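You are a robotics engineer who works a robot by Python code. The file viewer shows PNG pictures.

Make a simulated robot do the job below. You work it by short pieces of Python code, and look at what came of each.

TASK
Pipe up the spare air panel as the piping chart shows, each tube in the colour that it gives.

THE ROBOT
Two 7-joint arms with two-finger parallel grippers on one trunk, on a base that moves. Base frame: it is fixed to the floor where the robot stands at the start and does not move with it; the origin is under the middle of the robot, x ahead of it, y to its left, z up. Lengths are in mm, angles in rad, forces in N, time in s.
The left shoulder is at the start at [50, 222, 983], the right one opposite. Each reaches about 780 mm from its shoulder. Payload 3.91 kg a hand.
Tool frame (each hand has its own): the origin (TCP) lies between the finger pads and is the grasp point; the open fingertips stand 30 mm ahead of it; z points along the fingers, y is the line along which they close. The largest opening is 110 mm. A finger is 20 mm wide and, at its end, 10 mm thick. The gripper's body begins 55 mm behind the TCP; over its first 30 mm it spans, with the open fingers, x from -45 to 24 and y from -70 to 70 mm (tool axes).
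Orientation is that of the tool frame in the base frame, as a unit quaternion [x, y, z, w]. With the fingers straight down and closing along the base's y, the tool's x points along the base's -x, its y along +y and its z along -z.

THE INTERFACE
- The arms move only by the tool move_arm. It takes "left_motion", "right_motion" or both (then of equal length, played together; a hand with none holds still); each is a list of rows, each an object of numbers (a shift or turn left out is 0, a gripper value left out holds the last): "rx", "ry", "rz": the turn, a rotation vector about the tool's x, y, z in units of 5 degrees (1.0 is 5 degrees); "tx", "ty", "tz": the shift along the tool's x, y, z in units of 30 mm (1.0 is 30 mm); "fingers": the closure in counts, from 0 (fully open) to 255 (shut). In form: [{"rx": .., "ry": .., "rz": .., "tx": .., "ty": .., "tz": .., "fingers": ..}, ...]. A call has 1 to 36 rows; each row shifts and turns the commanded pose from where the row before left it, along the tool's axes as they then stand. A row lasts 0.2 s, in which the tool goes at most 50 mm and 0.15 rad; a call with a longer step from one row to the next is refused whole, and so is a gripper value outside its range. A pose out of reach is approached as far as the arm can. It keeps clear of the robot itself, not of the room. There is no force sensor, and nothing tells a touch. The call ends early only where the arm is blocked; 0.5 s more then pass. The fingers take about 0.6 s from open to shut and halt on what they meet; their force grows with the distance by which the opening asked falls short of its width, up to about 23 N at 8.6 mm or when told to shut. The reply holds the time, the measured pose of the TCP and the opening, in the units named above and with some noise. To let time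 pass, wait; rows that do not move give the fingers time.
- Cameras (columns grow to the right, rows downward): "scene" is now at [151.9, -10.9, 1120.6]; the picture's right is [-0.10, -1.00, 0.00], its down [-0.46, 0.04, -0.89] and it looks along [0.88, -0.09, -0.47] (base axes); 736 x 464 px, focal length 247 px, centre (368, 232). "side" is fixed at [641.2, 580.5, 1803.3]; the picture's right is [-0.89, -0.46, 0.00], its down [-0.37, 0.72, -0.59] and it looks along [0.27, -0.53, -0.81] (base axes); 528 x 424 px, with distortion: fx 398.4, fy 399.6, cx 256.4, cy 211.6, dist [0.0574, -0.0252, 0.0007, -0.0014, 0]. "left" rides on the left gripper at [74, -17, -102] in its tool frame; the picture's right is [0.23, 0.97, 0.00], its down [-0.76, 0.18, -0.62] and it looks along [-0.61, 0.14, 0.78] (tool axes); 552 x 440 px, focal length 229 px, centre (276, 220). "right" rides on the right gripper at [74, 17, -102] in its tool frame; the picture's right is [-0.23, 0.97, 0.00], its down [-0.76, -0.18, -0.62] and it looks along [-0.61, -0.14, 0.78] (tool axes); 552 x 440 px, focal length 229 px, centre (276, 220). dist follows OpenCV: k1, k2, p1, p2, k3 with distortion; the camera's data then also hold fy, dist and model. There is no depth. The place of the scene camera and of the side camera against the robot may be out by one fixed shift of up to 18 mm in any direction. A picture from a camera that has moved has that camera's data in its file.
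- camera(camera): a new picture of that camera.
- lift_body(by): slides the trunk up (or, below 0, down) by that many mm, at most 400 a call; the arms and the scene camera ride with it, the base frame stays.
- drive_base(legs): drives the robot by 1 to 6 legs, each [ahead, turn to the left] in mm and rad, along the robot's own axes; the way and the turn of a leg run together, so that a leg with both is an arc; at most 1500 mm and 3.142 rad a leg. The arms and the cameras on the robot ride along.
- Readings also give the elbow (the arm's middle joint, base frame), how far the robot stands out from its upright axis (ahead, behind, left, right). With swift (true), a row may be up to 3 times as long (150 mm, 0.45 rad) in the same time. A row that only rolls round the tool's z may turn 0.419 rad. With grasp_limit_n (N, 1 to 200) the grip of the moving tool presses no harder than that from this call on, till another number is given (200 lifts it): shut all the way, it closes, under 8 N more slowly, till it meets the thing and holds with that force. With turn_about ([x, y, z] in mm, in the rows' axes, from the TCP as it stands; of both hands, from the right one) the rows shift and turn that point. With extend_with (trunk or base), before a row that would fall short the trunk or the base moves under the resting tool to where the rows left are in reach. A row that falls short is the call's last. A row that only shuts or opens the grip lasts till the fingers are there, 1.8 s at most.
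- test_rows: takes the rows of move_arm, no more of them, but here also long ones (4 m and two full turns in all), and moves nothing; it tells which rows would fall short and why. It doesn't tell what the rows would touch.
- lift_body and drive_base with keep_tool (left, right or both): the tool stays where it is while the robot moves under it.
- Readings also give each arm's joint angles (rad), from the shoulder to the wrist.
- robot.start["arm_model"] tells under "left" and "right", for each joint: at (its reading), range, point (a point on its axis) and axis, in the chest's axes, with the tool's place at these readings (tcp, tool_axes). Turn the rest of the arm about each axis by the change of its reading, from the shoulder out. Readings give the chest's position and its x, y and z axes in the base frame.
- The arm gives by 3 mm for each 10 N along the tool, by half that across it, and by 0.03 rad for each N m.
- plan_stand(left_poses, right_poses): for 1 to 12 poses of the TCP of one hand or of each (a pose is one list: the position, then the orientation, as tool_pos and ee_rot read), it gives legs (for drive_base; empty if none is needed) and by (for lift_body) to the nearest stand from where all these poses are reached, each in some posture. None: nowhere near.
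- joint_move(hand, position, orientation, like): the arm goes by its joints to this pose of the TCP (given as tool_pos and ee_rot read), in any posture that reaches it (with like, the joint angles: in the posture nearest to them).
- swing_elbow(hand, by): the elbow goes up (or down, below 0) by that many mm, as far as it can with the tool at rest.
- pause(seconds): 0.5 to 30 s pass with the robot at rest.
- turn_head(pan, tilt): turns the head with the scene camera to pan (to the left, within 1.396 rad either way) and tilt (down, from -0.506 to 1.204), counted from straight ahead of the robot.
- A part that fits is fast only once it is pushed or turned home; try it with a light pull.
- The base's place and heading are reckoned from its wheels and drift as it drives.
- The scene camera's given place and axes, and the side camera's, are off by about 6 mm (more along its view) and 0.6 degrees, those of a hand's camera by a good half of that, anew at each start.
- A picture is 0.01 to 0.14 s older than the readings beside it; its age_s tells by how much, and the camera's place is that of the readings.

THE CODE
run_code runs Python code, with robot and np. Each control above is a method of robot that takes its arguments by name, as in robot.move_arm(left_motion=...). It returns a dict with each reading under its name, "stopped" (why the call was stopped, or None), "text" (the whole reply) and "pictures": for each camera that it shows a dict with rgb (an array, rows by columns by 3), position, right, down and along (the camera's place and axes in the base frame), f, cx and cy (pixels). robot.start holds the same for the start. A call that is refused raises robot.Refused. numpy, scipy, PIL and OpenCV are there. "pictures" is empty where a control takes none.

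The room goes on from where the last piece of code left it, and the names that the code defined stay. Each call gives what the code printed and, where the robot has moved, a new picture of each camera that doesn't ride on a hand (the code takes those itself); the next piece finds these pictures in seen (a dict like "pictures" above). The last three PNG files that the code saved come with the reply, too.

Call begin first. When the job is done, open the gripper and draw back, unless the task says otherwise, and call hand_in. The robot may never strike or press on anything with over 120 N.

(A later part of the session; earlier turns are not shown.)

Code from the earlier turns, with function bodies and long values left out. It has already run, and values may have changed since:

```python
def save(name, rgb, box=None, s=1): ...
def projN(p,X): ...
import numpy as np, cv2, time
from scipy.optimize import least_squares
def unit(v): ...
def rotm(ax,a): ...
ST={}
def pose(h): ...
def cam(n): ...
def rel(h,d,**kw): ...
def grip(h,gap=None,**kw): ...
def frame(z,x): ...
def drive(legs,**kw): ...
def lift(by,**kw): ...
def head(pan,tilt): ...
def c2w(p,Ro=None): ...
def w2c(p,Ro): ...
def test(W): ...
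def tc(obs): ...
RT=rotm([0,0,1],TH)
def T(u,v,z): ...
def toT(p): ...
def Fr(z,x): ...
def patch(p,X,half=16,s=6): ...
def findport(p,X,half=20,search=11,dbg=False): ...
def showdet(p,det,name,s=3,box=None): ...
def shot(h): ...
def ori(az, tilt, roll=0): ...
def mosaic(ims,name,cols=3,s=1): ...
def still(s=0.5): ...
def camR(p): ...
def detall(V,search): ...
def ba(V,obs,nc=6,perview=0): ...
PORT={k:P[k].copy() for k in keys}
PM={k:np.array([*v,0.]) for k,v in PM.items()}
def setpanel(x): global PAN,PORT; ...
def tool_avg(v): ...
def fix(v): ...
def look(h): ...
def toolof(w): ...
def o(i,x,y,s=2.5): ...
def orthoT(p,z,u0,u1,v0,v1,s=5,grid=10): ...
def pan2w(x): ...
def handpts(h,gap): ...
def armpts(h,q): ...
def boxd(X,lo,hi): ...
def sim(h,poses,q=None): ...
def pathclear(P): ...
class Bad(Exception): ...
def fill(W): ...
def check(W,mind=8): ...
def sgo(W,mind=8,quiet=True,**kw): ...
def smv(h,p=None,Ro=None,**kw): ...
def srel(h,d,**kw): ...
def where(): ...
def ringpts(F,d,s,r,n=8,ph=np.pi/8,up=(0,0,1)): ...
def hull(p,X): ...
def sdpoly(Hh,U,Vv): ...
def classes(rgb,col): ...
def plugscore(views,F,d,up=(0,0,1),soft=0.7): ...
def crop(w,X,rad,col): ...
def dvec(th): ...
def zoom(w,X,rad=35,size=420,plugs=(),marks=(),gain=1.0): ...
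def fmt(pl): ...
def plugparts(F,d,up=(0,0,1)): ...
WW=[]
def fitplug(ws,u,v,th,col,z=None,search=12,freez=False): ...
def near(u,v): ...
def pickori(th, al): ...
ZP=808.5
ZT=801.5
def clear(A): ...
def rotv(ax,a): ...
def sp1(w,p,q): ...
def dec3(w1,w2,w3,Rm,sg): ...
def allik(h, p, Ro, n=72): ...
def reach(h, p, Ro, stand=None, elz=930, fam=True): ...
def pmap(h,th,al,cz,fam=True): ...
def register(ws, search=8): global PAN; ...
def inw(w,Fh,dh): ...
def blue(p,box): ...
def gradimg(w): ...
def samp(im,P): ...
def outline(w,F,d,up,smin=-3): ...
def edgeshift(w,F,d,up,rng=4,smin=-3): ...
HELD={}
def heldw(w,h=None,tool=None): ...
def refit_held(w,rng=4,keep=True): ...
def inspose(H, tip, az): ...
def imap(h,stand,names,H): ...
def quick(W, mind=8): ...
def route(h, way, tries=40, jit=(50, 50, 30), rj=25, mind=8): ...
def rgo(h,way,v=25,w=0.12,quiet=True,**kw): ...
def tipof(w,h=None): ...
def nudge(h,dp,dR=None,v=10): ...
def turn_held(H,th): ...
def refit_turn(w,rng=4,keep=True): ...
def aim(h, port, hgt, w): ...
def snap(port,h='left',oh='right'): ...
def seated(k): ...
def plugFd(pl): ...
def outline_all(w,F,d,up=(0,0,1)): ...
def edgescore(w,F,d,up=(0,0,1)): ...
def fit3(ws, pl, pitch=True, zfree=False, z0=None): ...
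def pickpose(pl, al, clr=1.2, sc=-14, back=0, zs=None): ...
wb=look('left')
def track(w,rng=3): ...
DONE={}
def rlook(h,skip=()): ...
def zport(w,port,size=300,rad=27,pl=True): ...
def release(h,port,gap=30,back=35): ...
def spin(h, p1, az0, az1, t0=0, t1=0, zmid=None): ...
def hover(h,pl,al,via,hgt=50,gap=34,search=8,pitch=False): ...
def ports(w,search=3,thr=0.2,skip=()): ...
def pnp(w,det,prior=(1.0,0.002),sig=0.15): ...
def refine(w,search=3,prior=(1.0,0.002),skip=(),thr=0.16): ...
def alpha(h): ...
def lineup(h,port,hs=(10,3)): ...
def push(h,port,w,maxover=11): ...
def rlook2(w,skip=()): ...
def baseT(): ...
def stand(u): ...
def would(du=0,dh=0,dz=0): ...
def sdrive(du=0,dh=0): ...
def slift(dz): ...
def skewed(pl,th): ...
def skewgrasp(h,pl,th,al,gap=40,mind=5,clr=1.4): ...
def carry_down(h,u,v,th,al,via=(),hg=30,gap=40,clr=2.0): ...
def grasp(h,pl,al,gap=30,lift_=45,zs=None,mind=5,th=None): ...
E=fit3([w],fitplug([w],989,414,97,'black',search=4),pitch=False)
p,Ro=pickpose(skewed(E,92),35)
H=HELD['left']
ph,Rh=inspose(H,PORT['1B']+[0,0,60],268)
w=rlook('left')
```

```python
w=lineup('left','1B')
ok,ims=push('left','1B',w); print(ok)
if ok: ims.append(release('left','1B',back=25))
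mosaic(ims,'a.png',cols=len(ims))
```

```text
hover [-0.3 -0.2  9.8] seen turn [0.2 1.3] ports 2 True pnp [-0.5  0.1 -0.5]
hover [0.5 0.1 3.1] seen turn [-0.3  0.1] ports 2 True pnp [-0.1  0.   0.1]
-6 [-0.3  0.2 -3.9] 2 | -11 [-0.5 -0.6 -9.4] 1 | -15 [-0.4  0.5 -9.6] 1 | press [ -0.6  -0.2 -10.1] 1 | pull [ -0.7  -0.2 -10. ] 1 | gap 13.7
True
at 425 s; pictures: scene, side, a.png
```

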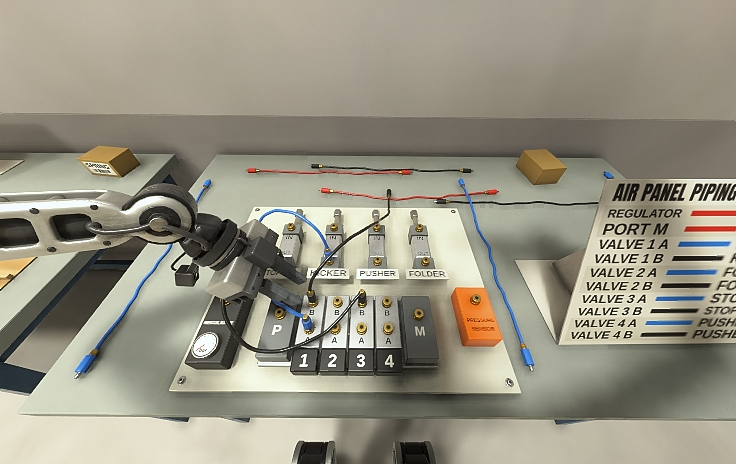

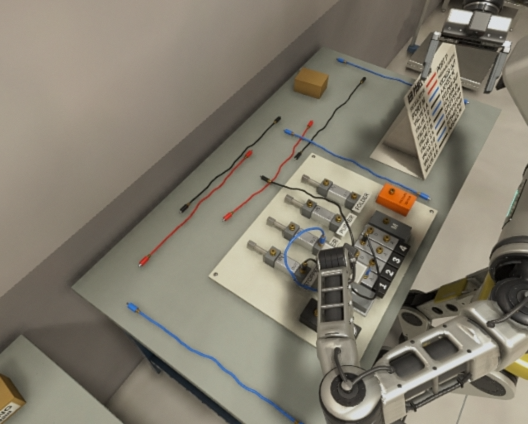

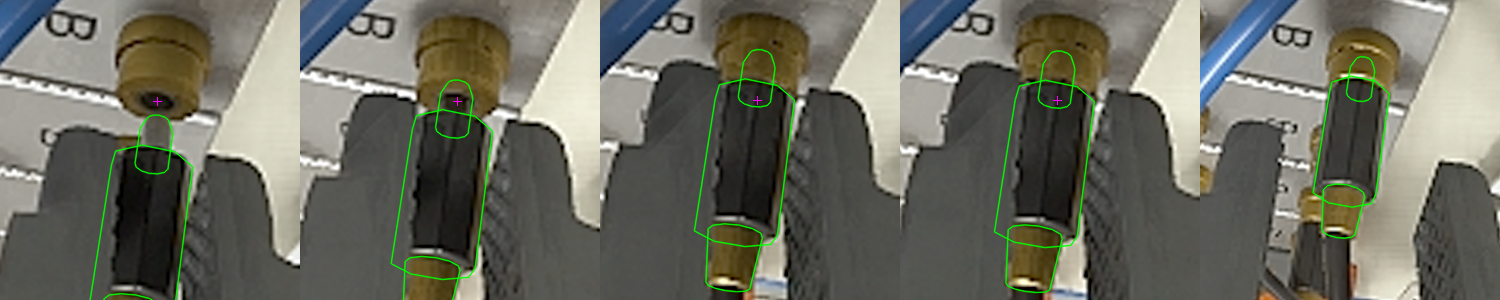

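```python
srel('left',[0,0,45],v=10); still(); w1=look('left'); srel('left',[0,0,45],v=10); still(); w2=look('left')
mosaic([w1['rgb'][:300],w2['rgb'][:300]],'a.png',cols=2)
```

```text
at 429 s; pictures: scene, side, a.png
```

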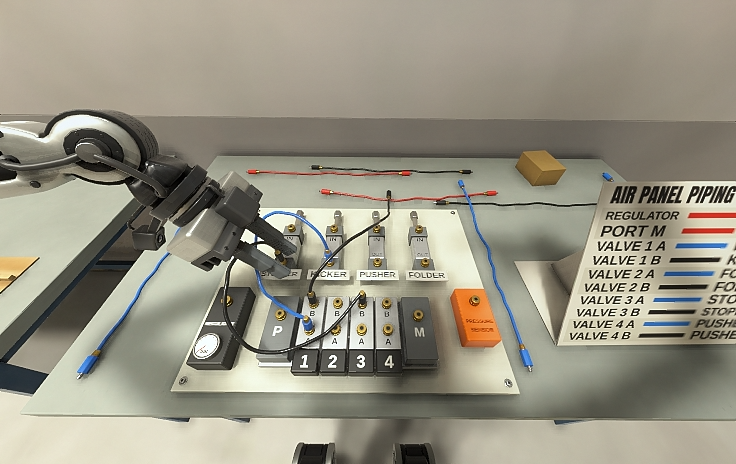

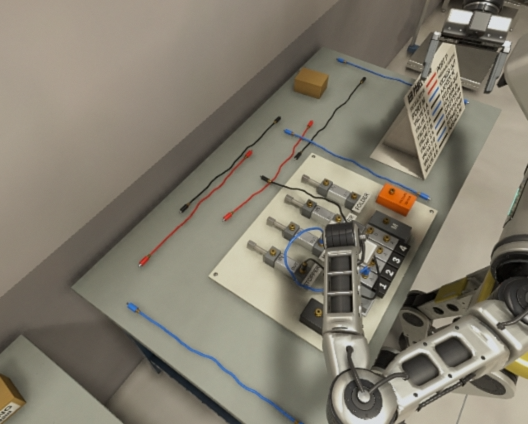

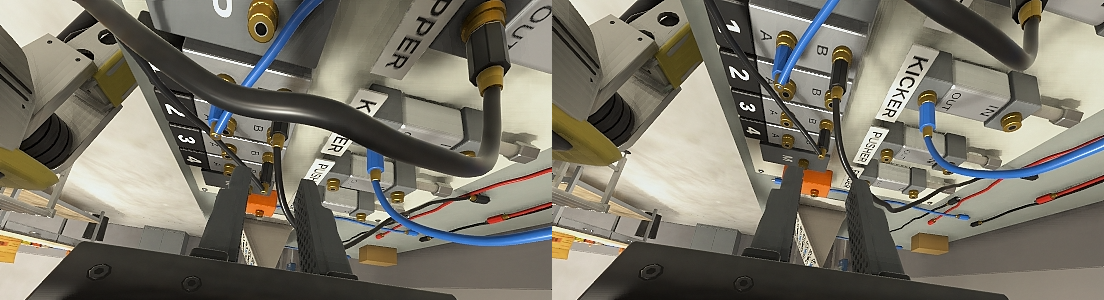

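```python
srel('left',[0,0,60])
rgo('left',[(T(760,120,1120),ori(220,0),1),(T(880,20,1080),ori(180,-35),0)])
stand(382); slift(-70)
grip('left',50)
rgo('left',[(T(1010,-30,920),ori(180,-45),0)]); still(); w=look('left')
save('a.png',orthoT(w,ZP,960,1130,-130,60,4,grid=20))
```

```text
base [377.4, -51.4, -0.128] None stands [586.0, 293.0, 346.0, 539.0]
stand [380.649, -2.22, -0.001]
chest [378.0, -49.7, 1116.4] None
at 440 s; pictures: scene, side, a.png
```

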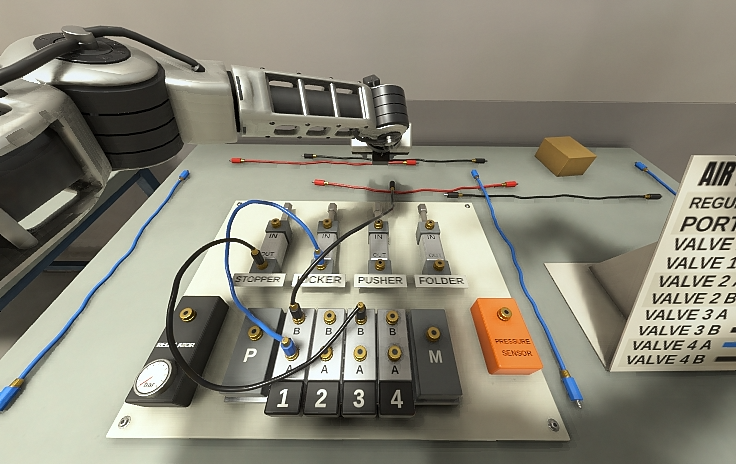

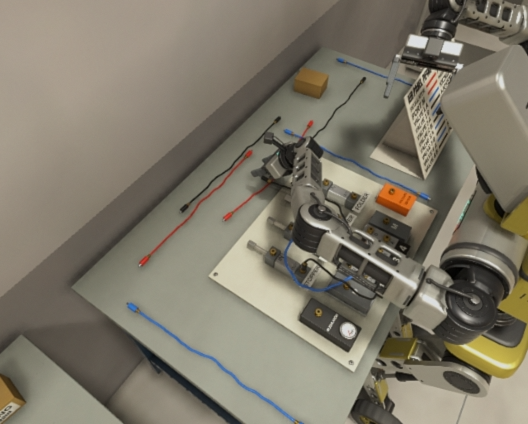

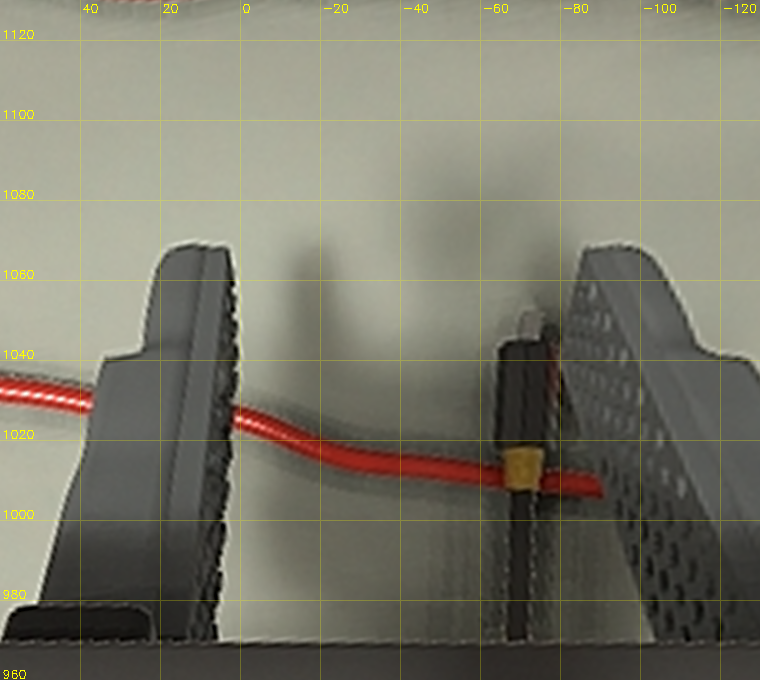

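```python
E=dict(u=1030,v=-70,th=-3,z=ZP+1.3,pit=6,col='black')
rgo('left',[(T(1000,-100,880),ori(215,-45),0)]); still(); wa=look('left')
p,Ro=pickpose(E,33); rgo('left',[(p+[0,0,45],Ro,0)]); still(); wb=look('left')
E3=fit3([wa,wb],E); print(fmt(E3))
mosaic([zoom(x,plugFd(E3)[0]-13*plugFd(E3)[1],plugs=[plugFd(E3)],size=400,gain=1.4) for x in (wa,wb)],'a.png',cols=2)
```

```text
Traceback (most recent call last):
  File "code78", line 3, in <module>
    rgo('left',[(T(1000,-100,880),ori(215,-45),0)]); still(); wa=look('left')
    ~~~^^^^^^^^^^^^^^^^^^^^^^^^^^^^^^^^^^^^^^^^^^^^
  File "code37", line 22, in rgo
    W=route(h,way,**kw)
  File "code37", line 20, in route
    raise Bad('no route: '+last)
Bad: no route: wrist distance 585
at 440 s; pictures: none, as the robot has not moved
```

```python
rgo('left',[(T(1005,-40,875),ori(145,-45),0)]); still(); wa=look('left')
p,Ro=pickpose(E,33); rgo('left',[(p+[0,0,45],Ro,0)]); still(); wb=look('left')
E3=fit3([wa,wb],E); print(fmt(E3))
mosaic([zoom(x,plugFd(E3)[0]-13*plugFd(E3)[1],plugs=[plugFd(E3)],size=400,gain=1.4) for x in (wa,wb)],'a.png',cols=2)
```

```text
{'u': 1031.3, 'v': -71.3, 'th': -2.6, 'pit': 0.0, 'z': 808.5, 'col': 'black', 'score': 6.4}
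at 444 s; pictures: scene, side, a.png
```

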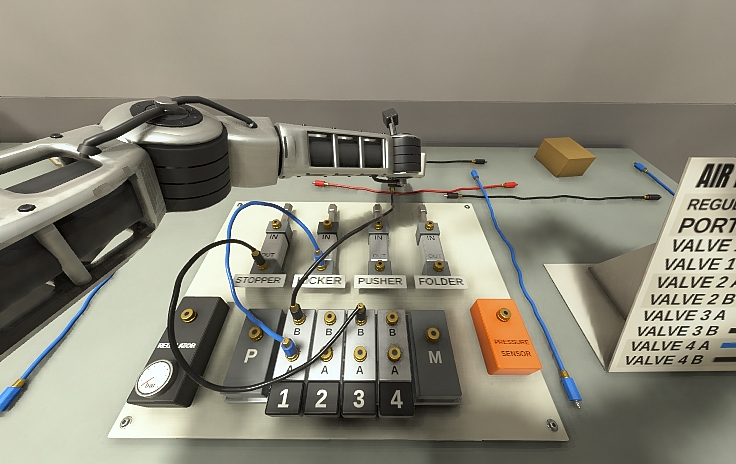

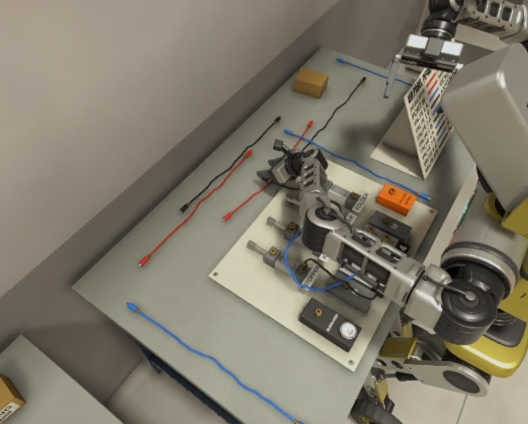

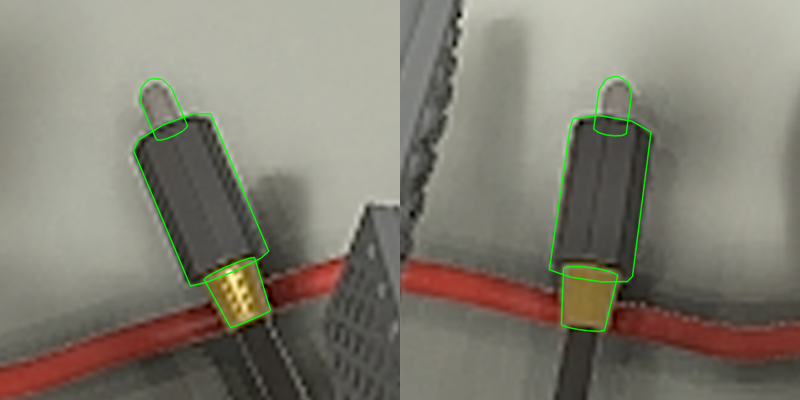

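```python
wA=WW[1]; wB=[w for w in WW if w['h']=='right'][7]
print(toT(wA['position']),toT(wB['position']))
mosaic([orthoT(wA,841,820,980,-100,110,3,grid=20),orthoT(wB,841,820,980,-100,110,3,grid=20)],'a.png',cols=2)
```

```text
[ 665.9   64.4 1101.1] [ 720.6   41.1 1078.3]
at 444 s; pictures: a.png
```

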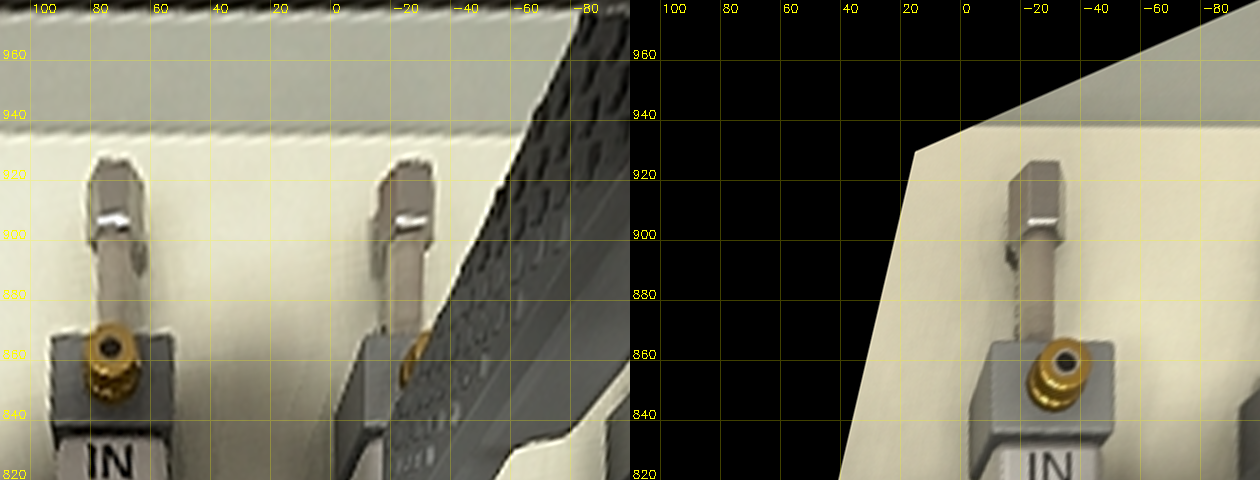

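```python
def handpts(h,gap):
    sg=-1 if h=='left' else 1; P=[]
    for x in(-45,24):
        for y in(-72,-36,0,36,72):
            for z in(-55,-70,-85,-105): P.append((x,y,z,0))
    P+=[(80,sg*17,-112,24),(0,0,-140,42),(0,0,-190,50)]
    return np.array(P,float)
def clear(A):
    X=(A[:,:3]-PAN[:3])@rotm([0,0,1],PAN[3])+[610.4,26.1,865.3]; r=A[:,3]; out={}
    out['table']=(boxd(X,(495,-850,740),(1250,550,ZT))-r).min()
    out['table2']=(boxd(X,(495,690,740),(1250,2000,860))-r).min()
    out['panel']=min((boxd(X,lo,hi)-r).min() for lo,hi in [((545,-240,800),(695,283,866)),((695,-150,800),(864,195,866)),((864,-138,800),(928,184,843)),((530,-262,800),(967,312,813))])
    n=unit([-267,0,149]); dpl=(X-np.array([601,0,805]))@n
    out['chart']=(np.maximum(boxd(X,(595,-785,800),(795,-340,1078)),dpl)-r).min()
    out['box']=(boxd(X,(1060,-660,800),(1200,-480,880))-r).min()
    out['wall']=(1270-X[:,0]-r).min()
    if DONE:
        Pd=(np.array([PORT[k] for k in DONE])-PAN[:3])@rotm([0,0,1],PAN[3])+[610.4,26.1,865.3]
        out['plugs']=min((boxd(X,p-[8,8,0],p+[8,8,37])-r).min() for p in Pd)
    return out
E3['pit']=0
p,Ro=pickpose(E3,44); smv('left',p+[0,0,40],Ro)
mosaic(grasp('left',E3,44),'a.png')
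```

```text
gap 13.8 tcp z 831.2 want 830.7 F [ 3.1  0.1 36.1] shift [0.7 0.1] q 4.4
turn dturn 0.7 dy 0.1 q 5.9 alpha 44.5
at 452 s; pictures: scene, side, a.png
```

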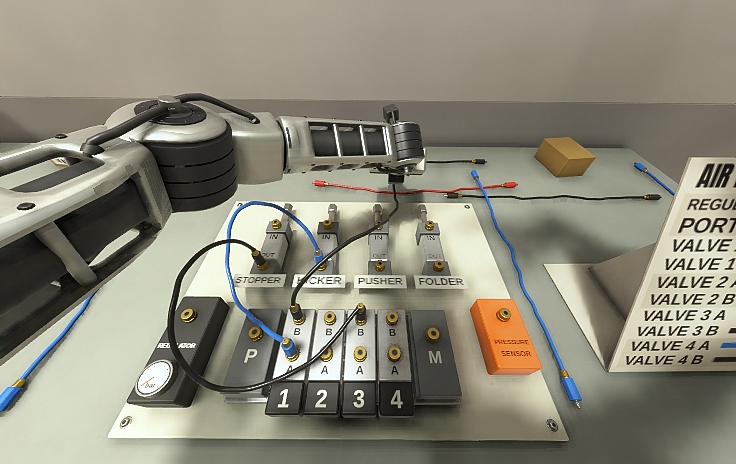

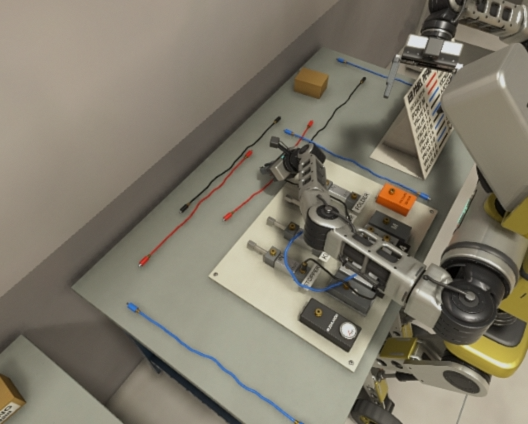

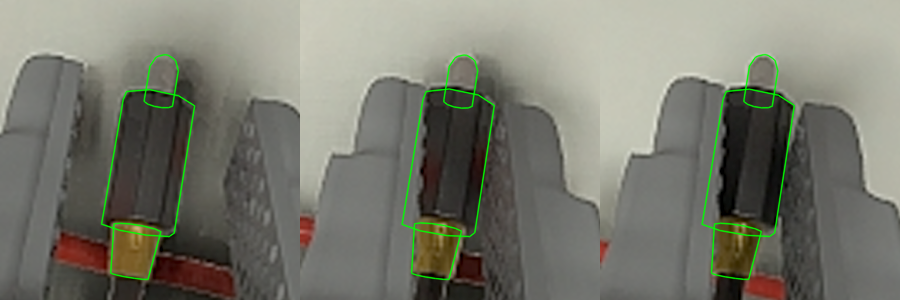

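```python
srel('left',[-15,10,50]); slift(70)
H=HELD['left']; ph,Rh=inspose(H,PORT['KICK_IN']+[0,0,40],220); print(reach('left',ph,Rh)[0])
rgo('left',[(T(960,60,1050),ori(195,-20),1),(T(930,200,1070),ori(215,10),1),(T(880,190,1020),ori(220,35),1),(ph,Rh,0)],jit=(15,15,10),rj=8,v=18); still(1.5)
w=look('left'); register([w]); w=rlook('left'); print(track(w),list(w['det']),w['pnp'][:3])
save('a.png',w['rgb'],(0,0,552,300),2)
```

```text
chest [378.3, -49.2, 1182.0] None
0.4618135970245456
panel [610.5  26.6 865.3] ang -0.1372 n [2] res 0.02
dturn 53.6 dy -2.1 q 5.6 alpha 98.1 ['2A', '2B', 'KICK_IN', 'PUSH_IN', 'FOLD_IN'] [-0.1  0.3  0.2]
at 462 s; pictures: scene, side, a.png
```

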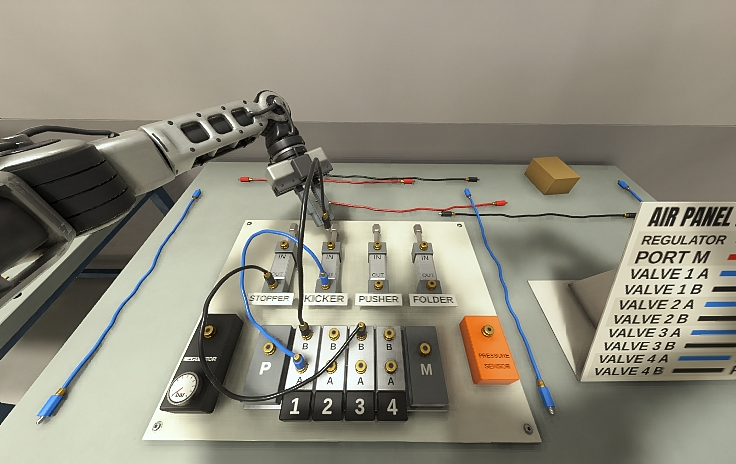

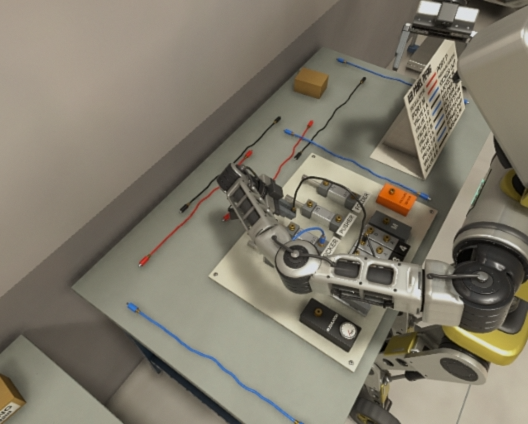

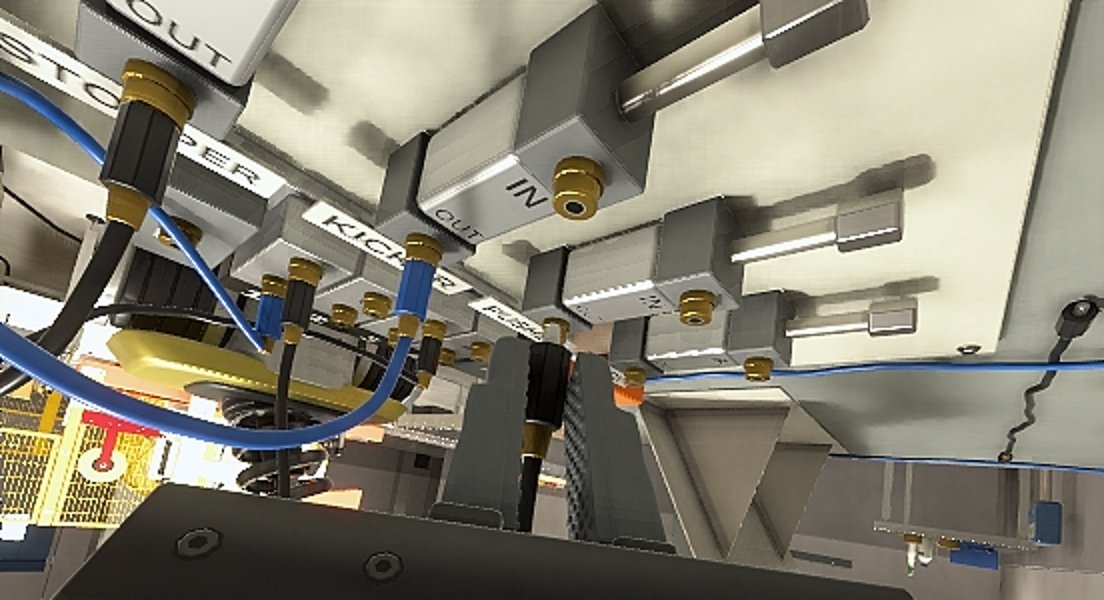

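```python
import copy
def track(w,lo=-5,hi=11,keep=True):
    h=w['h']; H=HELD[h]
    if 'H0' not in H: H['H0']=copy.deepcopy(H)
    if '_g' not in w: w['_g']=gradimg(w)
    gx,gy=w['_g']; tp,tR=toolof(w); best=None
    for t in np.arange(lo,hi+.1,0.75):
        G=copy.deepcopy(H['H0']); turn_held(G,np.radians(t))
        for dy in (-0.3,0,0.3):
            O=outline(w,tp+tR@(G['F']+[0,dy,0]),tR@G['d'],tR[:,1]); g=samp(gx,O[:,:2])*O[:,2:3]+samp(gy,O[:,:2])*O[:,3:4]
            s=(np.sqrt(np.linalg.norm(g,axis=1))*O[:,4]).sum()/O[:,4].sum()-0.002*(t-1)**2
            if best is None or s>best[0]: best=(s,t,dy,G)
    s,t,dy,G=best
    if keep: H['F']=G['F']+[0,dy,0]; H['d']=G['d']
    return 'turn %.1f dy %.1f q %.1f alpha %.1f'%(t,dy,s,alpha(h))
def lineup(h,port,hs=(10,3)):
    w=rlook(h)
    for i,hg in enumerate(list(hs)+[hs[-1]]*2):
        aim(h,port,hg,w); still(); w=rlook(h); e=toT(tipof(w)-PORT[port])
        print('hover',e,'seen',track(w,keep=False),'ports',len(w['det']),port in w['det'],'pnp',w['pnp'][:3])
        if i>=len(hs)-1 and np.hypot(*e[:2])<0.9: break
    return w
def register(ws,search=8,sa=0.003):
    x0=PAN.copy()
    for it in range(2):
        D=[(w,ports(w,search=search if it==0 else 3,thr=0.22 if it==0 else 0.17)) for w in ws]
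        def res(x):
            Rp=rotm([0,0,1],x[3]); out=[]
            for w,det in D:
                if det:
                    u,v=projN(w,np.array([x[:3]+Rp@PM[k] for k in det])); out.append((np.c_[u,v]-np.array(list(det.values()))).ravel())
            return np.concatenate(out+[[(x[2]-865.3)*10,(x[3]-x0[3])*0.6/sa],(x[:2]-x0[:2])*0.02])
        s=least_squares(res,PAN.copy(),loss='soft_l1',f_scale=0.7,x_scale=[1,1,1,.005]); setpanel(s.x)
    print('panel',toT(PAN[:3]),'ang %.4f'%PAN[3],'n',[len(d) for _,d in D],'res %.2f'%np.median(np.abs(s.fun)))
a=np.radians(44.2); HELD['left']=dict(F=np.array([3.1,0.1,36.1]),d=np.array([np.sin(a),0,np.cos(a)]),col='black'); H=HELD['left']; H['piv']=H['F']-14*H['d']; H['H0']=copy.deepcopy(H)
setpanel([*PAN[:3],-0.133]); register([w])
w=lineup('left','KICK_IN',hs=(16,3))
mosaic([zport(w,'KICK_IN',400,22)],'a.png',cols=1)
```

```text
panel [610.5  26.3 865.3] ang -0.1355 n [5] res 0.07
hover [ 1.3  1.3 15.9] seen turn 0.2 dy 0.0 q 5.3 alpha 44.2 ports 3 True pnp [ 0.6  1.9 -0.1]
hover [-2.9 -1.1  2.2] seen turn -3.5 dy 0.3 q 5.4 alpha 44.2 ports 2 True pnp [-1.3  0.4 -0.5]
hover [0.6 0.  3.7] seen turn -3.5 dy 0.3 q 5.5 alpha 44.2 ports 2 True pnp [-0.1 -0.1 -0.1]
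at 466 s; pictures: scene, side, a.png
```

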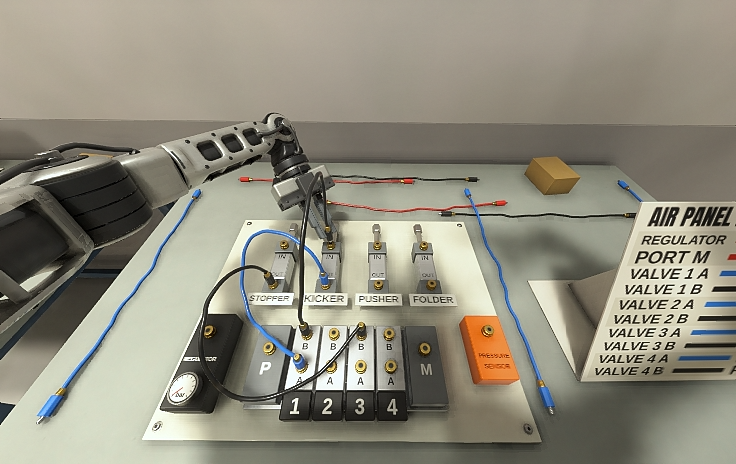

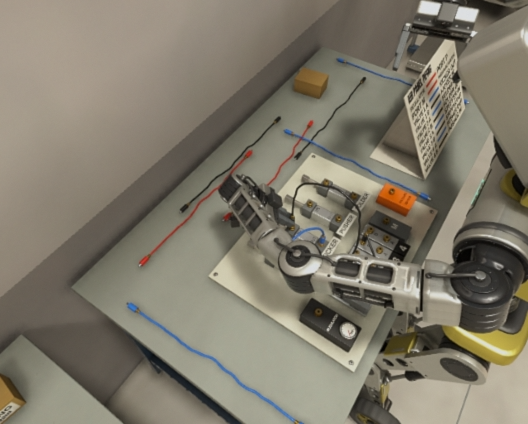

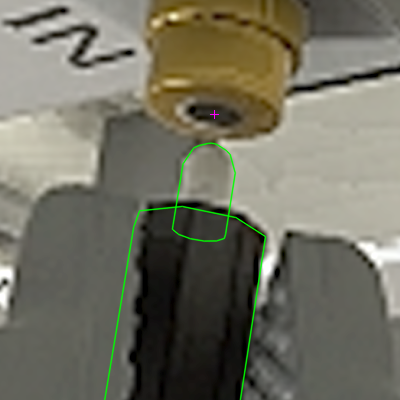

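```python
ok,ims=push('left','KICK_IN',w); print(ok)
if ok: ims.append(release('left','KICK_IN',back=35))
mosaic(ims,'a.png',cols=len(ims))
```

```text
-6 [ 0.9  0.4 -3.8] 1 | -11 [ 0.2  0.3 -5.9] 1 | -15 [ 0.7  0.1 -9.2] 1 | press [ 0.5  0.  -9.3] 1 | pull [ 0.4  0.1 -9.4] 1 | gap 13.8
True
at 476 s; pictures: scene, side, a.png
```

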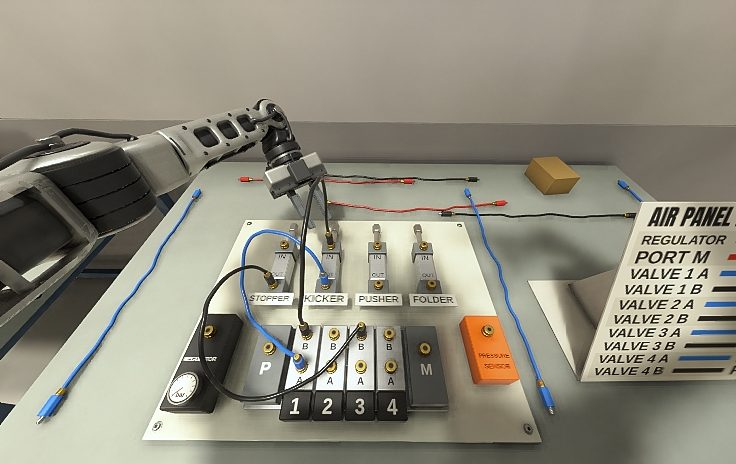

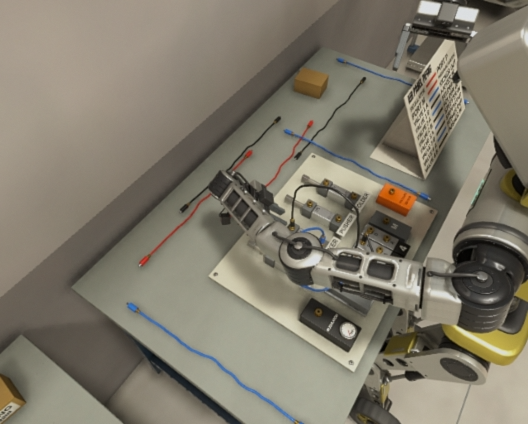

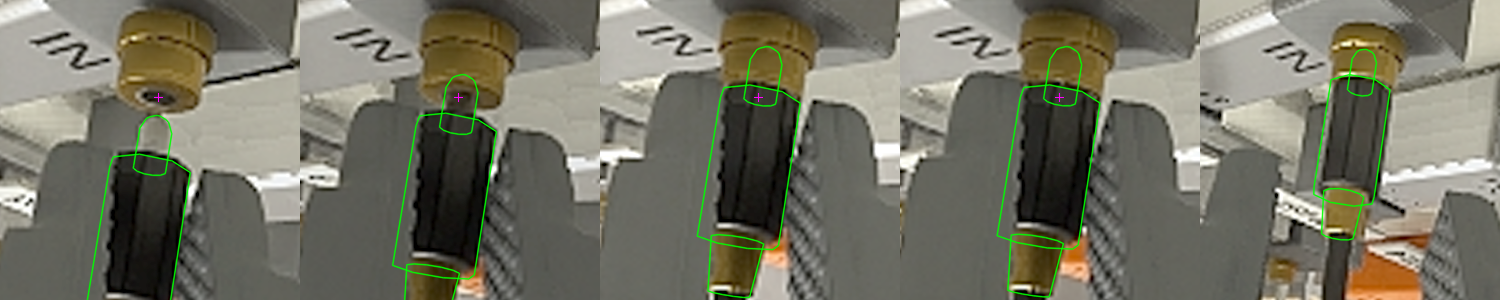

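```python
def steeppose(pl,roll,sg=-1,gap=22,clr=0.8,sc=-13,lean=0):
    # fingers nearly vertical, rolled about the plug's axis so that they point forward; tool x = sg * plug axis
    F,d=plugFd(pl); n=np.cross([0,0,1.],d); n=n*np.sign(n@RT[:,0]); r=np.radians(roll); l=np.radians(lean)
    z=(np.array([0,0,-1.])*np.cos(r)+n*np.sin(r))*np.cos(l)+d*np.sin(l); Ro=frame(z,sg*d)
    low=min((Ro@np.array([x,y,0]))[2] for x in(-10,10) for y in(-gap/2-9,gap/2+9))
    C=F+d*sc; t=(C[2]-(ZT+clr-low))/(-z[2]); tip=C+z*t
    return tip-30*z,Ro
srel('left',[10,30,60])
rgo('left',[(T(900,260,1100),ori(170,0),1),(T(930,220,1090),ori(110,0),0)]); slift(-110)
R2=dict(u=1040,v=121,th=90,z=ZP,col='red')
p,Ro=steeppose(R2,12); print(reach('left',p,Ro)[0],np.linalg.norm(w2c(p,Ro)[0]-190*w2c(p,Ro)[1][:,2]-[50,222,0]))
grip('left',40); rgo('left',[(p+[0,0,45],Ro,0)]); still(); w=look('left')
R2=fit3([w],fitplug([w],1040,121,90,'red',search=12),pitch=False); print(fmt(R2))
mosaic([zoom(w,plugFd(R2)[0]-13*plugFd(R2)[1],plugs=[plugFd(R2)],size=330,gain=1.2,rad=45)],'a.png',cols=1)
```

```text
chest [377.3, -50.5, 1072.5] None
0.5008231257537856 574.4184511587813
{'u': 1043.1, 'v': 118.1, 'th': 80.4, 'pit': 0.0, 'z': 808.5, 'col': 'red', 'score': 5.5}
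at 486 s; pictures: scene, side, a.png
```

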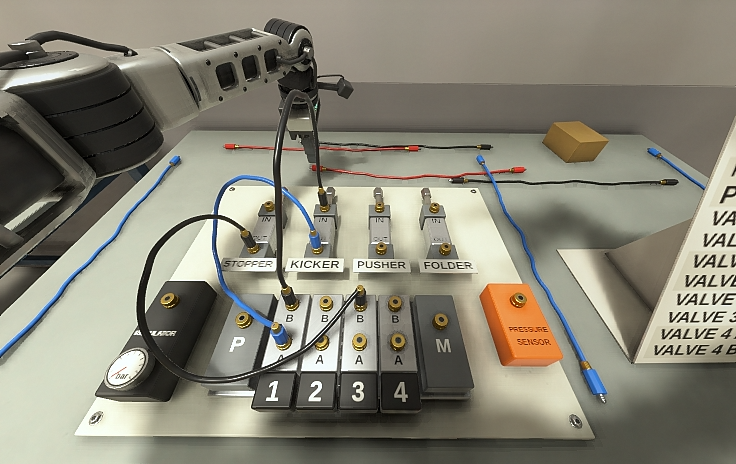

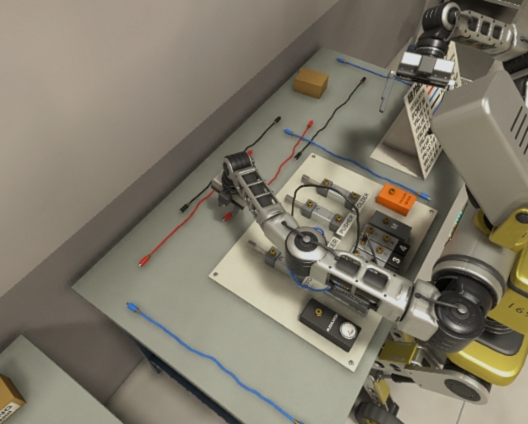

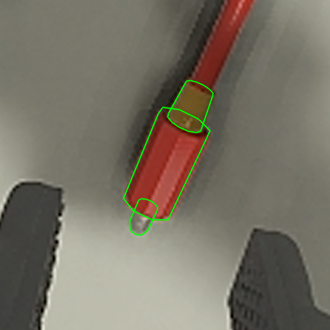

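```python
def steepgrasp(h,pl,roll,sg=-1,gap=22,mind=5,**kw):
    p,Ro=steeppose(pl,roll,sg,gap,**kw); w=look(h); off=pose(h)[0]-toolof(w)[0]
    smv(h,p+off+[0,0,20],Ro,v=15,mind=mind); grip(h,gap); still(); w=look(h); pl2=fit3([w],pl,pitch=False)
    if np.hypot(pl2['u']-pl['u'],pl2['v']-pl['v'])>4: pl2=pl
    p,Ro=steeppose(pl2,roll,sg,gap,**kw); tp,tR=toolof(w); nudge(h,p-tp,Ro@tR.T,v=5); still()
    g=grip(h)[0]; still(); w2=look(h); tp,tR=toolof(w2); print('gap',g,'tcp z %.1f want %.1f'%(tp[2],p[2]))
    return pl2,zoom(w2,plugFd(pl2)[0]-13*plugFd(pl2)[1],size=300,rad=35,gain=1.2)
def shiftheld(h,pl,u,v,th,hg):
    # pose of the tool that puts a plug, grasped when lying as pl, at (u,v,th), hg above the table
    p,Ro=GR[h]; Rz=rotm([0,0,1],np.radians(th-pl['th'])); return T(u,v,ZP+hg)+Rz@(p-T(pl['u'],pl['v'],ZP)),Rz@Ro
GR={}
R2,im=steepgrasp('left',R2,12); GR['left']=pose('left')
nudge('left',np.array([0,0,15.]),v=8)
sgo({'left':[shiftheld('left',R2,1015,230,88,15),shiftheld('left',R2,985,410,90,12)]},v=12); still()
mosaic([im],'a.png',cols=1); print(ST['left_finger_gap'])
```

```text
gap 13.4 tcp z 836.0 want 835.8
13.4
at 498 s; pictures: scene, side, a.png
```

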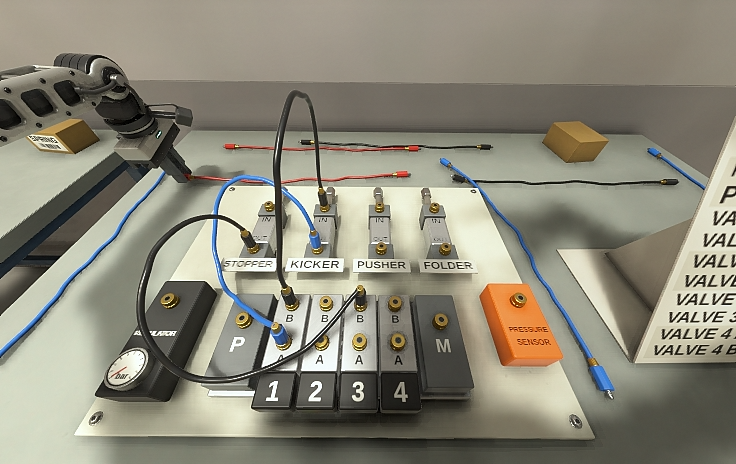

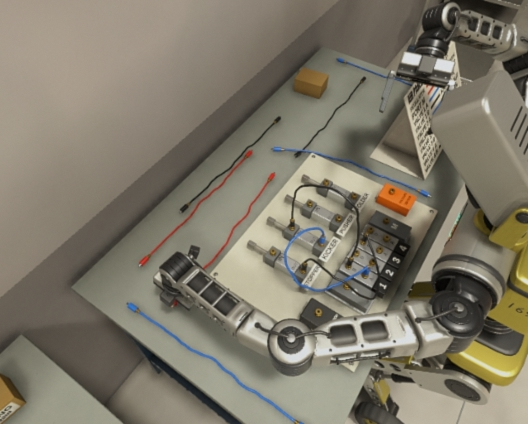

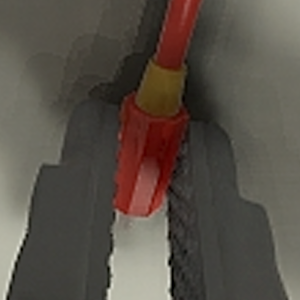

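```python
smv('left',*shiftheld('left',R2,985,410,90,0.8),v=6); grip('left',34); srel('left',[-10,0,60],v=15)
E=dict(u=985,v=410,th=92,z=ZP,col='red')
E,im=hover('left',E,34,[(T(950,400,950),ori(150,0),1),(T(960,400,940),ori(210,-20),1)],search=8)
th=min(E['th'],93)
mosaic([im]+grasp('left',E,34,th=th if th!=E['th'] else None),'a.png',cols=4) if False else None
ims=grasp('left',E,34,th=th if th!=E['th'] else None); mosaic([cv2.resize(im,(300,300))]+ims,'a.png',cols=4)
```

```text
{'u': 987.8, 'v': 412.1, 'th': 90.2, 'pit': 0.0, 'z': 808.5, 'col': 'red', 'score': 6.0}
gap 13.6 tcp z 827.3 want 827.8 F [ 1.4  0.1 35.6] shift [-0.9  0.1] q 5.8
turn turn -0.5 dy 0.0 q 6.1 alpha 33.4
at 515 s; pictures: scene, side, a.png
```

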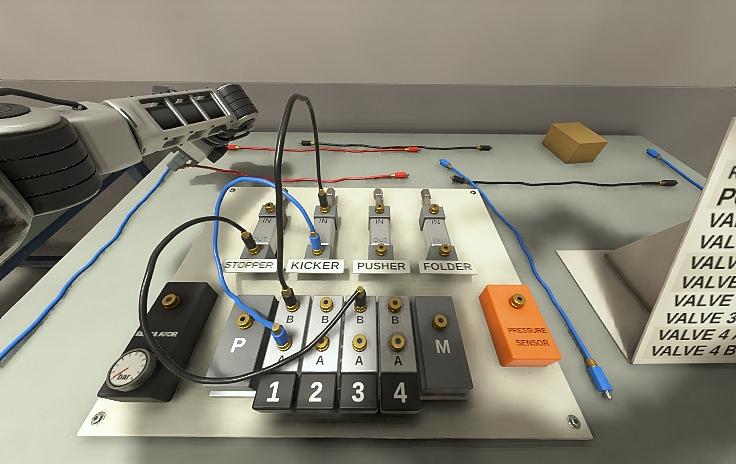

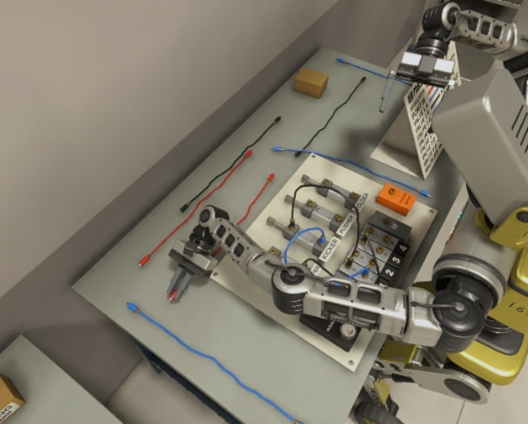

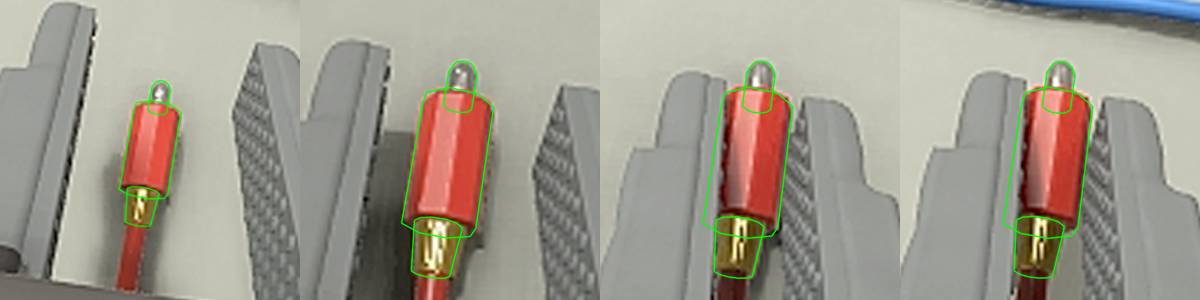

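```python
srel('left',[-30,60,20])
rgo('left',[(T(880,600,910),ori(275,-40),1),(T(780,660,920),ori(275,-25),0)],jit=(20,20,10),rj=8,v=18)
slift(110); 
rgo('left',[(T(660,660,930),ori(275,-20),0)],v=18)
sdrive(-85,0)
rgo('left',[(T(580,600,940),ori(275,0),1),(T(610,400,1010),ori(278,30),0)],jit=(20,20,10),rj=8,v=18); still()
head(0.45,0.75); w=look('left'); print(track(w))
```

```text
chest [377.3, -50.5, 1182.2] None
base [291.8, -41.2, -0.127] None stands [395.0, 293.0, 717.0, 537.0]
stand [294.592, -4.145, 0.004] {}
turn 1.8 dy 0.0 q 5.5 alpha 35.7
at 531 s; pictures: scene, side
```

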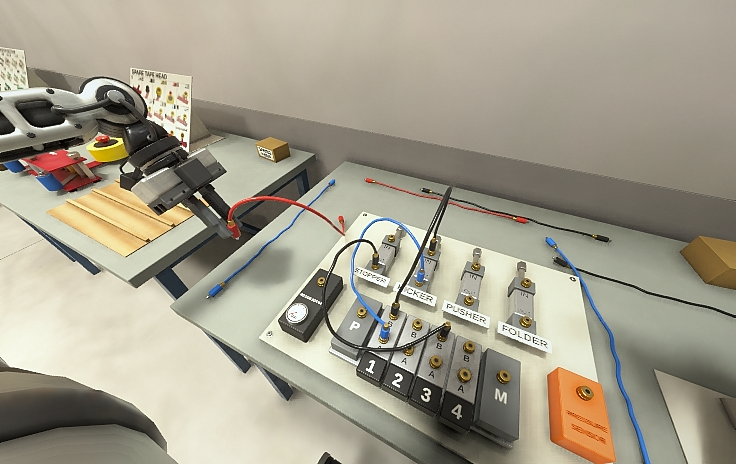

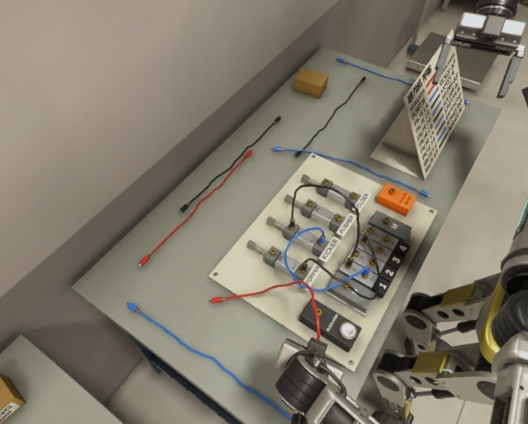

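```python
H=HELD['left']; ph,Rh=inspose(H,PORT['P']+[0,0,50],278); print(reach('left',ph,Rh)[0],reach('left',*inspose(H,PORT['P'],278))[0])
rgo('left',[(ph+RT@[0,100,90],Rh,1),(ph+RT@[0,0,80],Rh,0),(ph,Rh,0)],jit=(15,15,10),rj=5,v=15); still(1.5)
head(0.25,0.85)
w=look('left'); register([w]); w=rlook('left'); print(track(w),list(w['det']),w['pnp'][:3])
save('a.png',w['rgb'],(0,0,552,300),2)
```

```text
0.2585361265360553 0.32173480973253943
panel [609.5  25.  865.3] ang -0.1325 n [2] res 0.23
turn 1.0 dy 0.0 q 5.7 alpha 34.9 ['P', 'STOP_IN'] [ 0.1  0.1 -0.3]
at 539 s; pictures: scene, side, a.png
```

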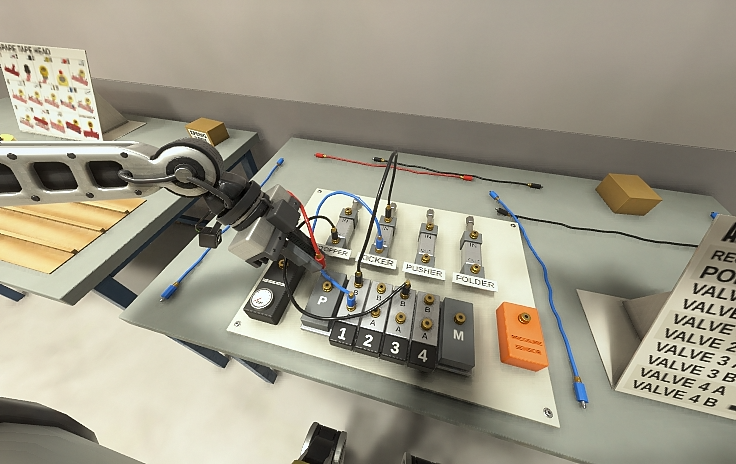

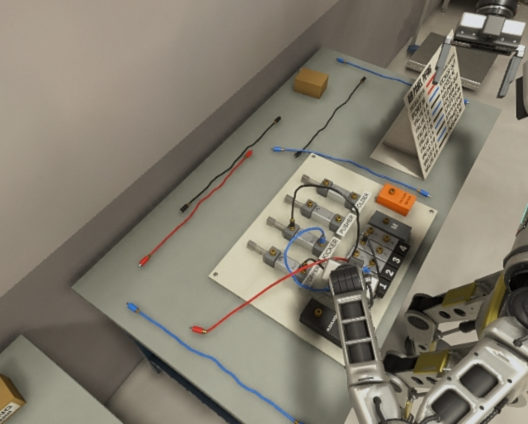

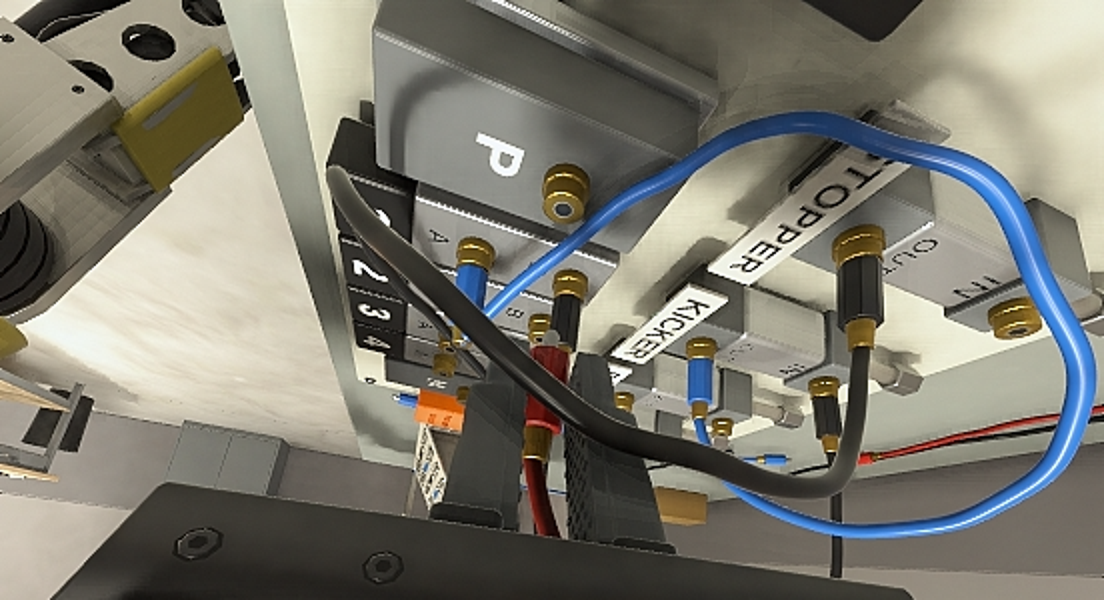

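```python
w=lineup('left','P',hs=(22,10,3))
mosaic([cv2.resize(w['rgb'][:280,86:506],(600,400),interpolation=cv2.INTER_CUBIC),np.pad(zport(w,'P',400,25),((0,0),(0,200),(0,0)))],'a.png',cols=2)
```

```text
hover [-0.1 -0.5 21.5] seen turn 1.8 dy 0.3 q 5.5 alpha 34.9 ports 2 True pnp [ 0.4 -0.8  0.3]
hover [-0.4  0.7 11.2] seen turn 1.0 dy 0.3 q 5.3 alpha 34.9 ports 1 True pnp [-0.3  0.1 -0.3]
hover [ 0.  -0.3  3. ] seen turn 7.0 dy 0.3 q 4.7 alpha 34.9 ports 2 True pnp [-0.5 -1.  -0.6]
at 543 s; pictures: scene, side, a.png
```

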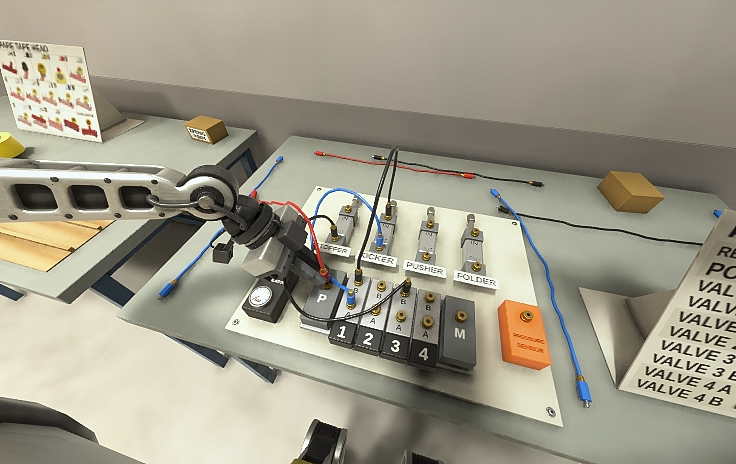

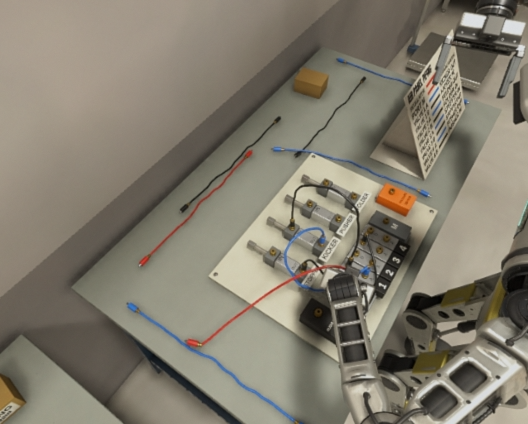

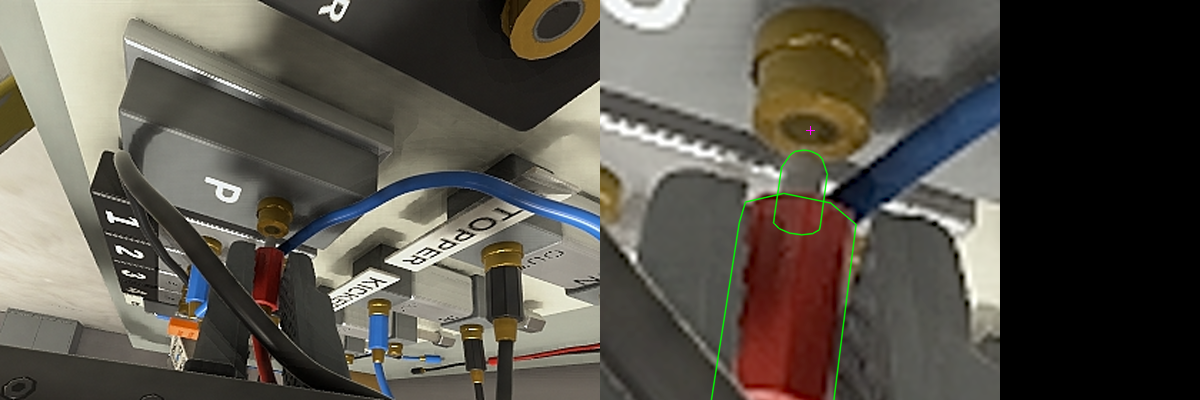

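```python
ok,ims=push('left','P',w); print(ok)
if ok: ims.append(release('left','P',back=25))
mosaic(ims,'a.png',cols=len(ims))
```

```text
-6 [ 0.9 -0.2 -4.3] 0 | -11 [-0.3  0.  -8. ] 0 | -15 [  0.   -1.3 -10.1] 0 | press [-0.9 -1.1 -9.2] 0 | pull [-0.6 -1.3 -9.2] 0 | gap 13.6
True
at 552 s; pictures: scene, side, a.png
```

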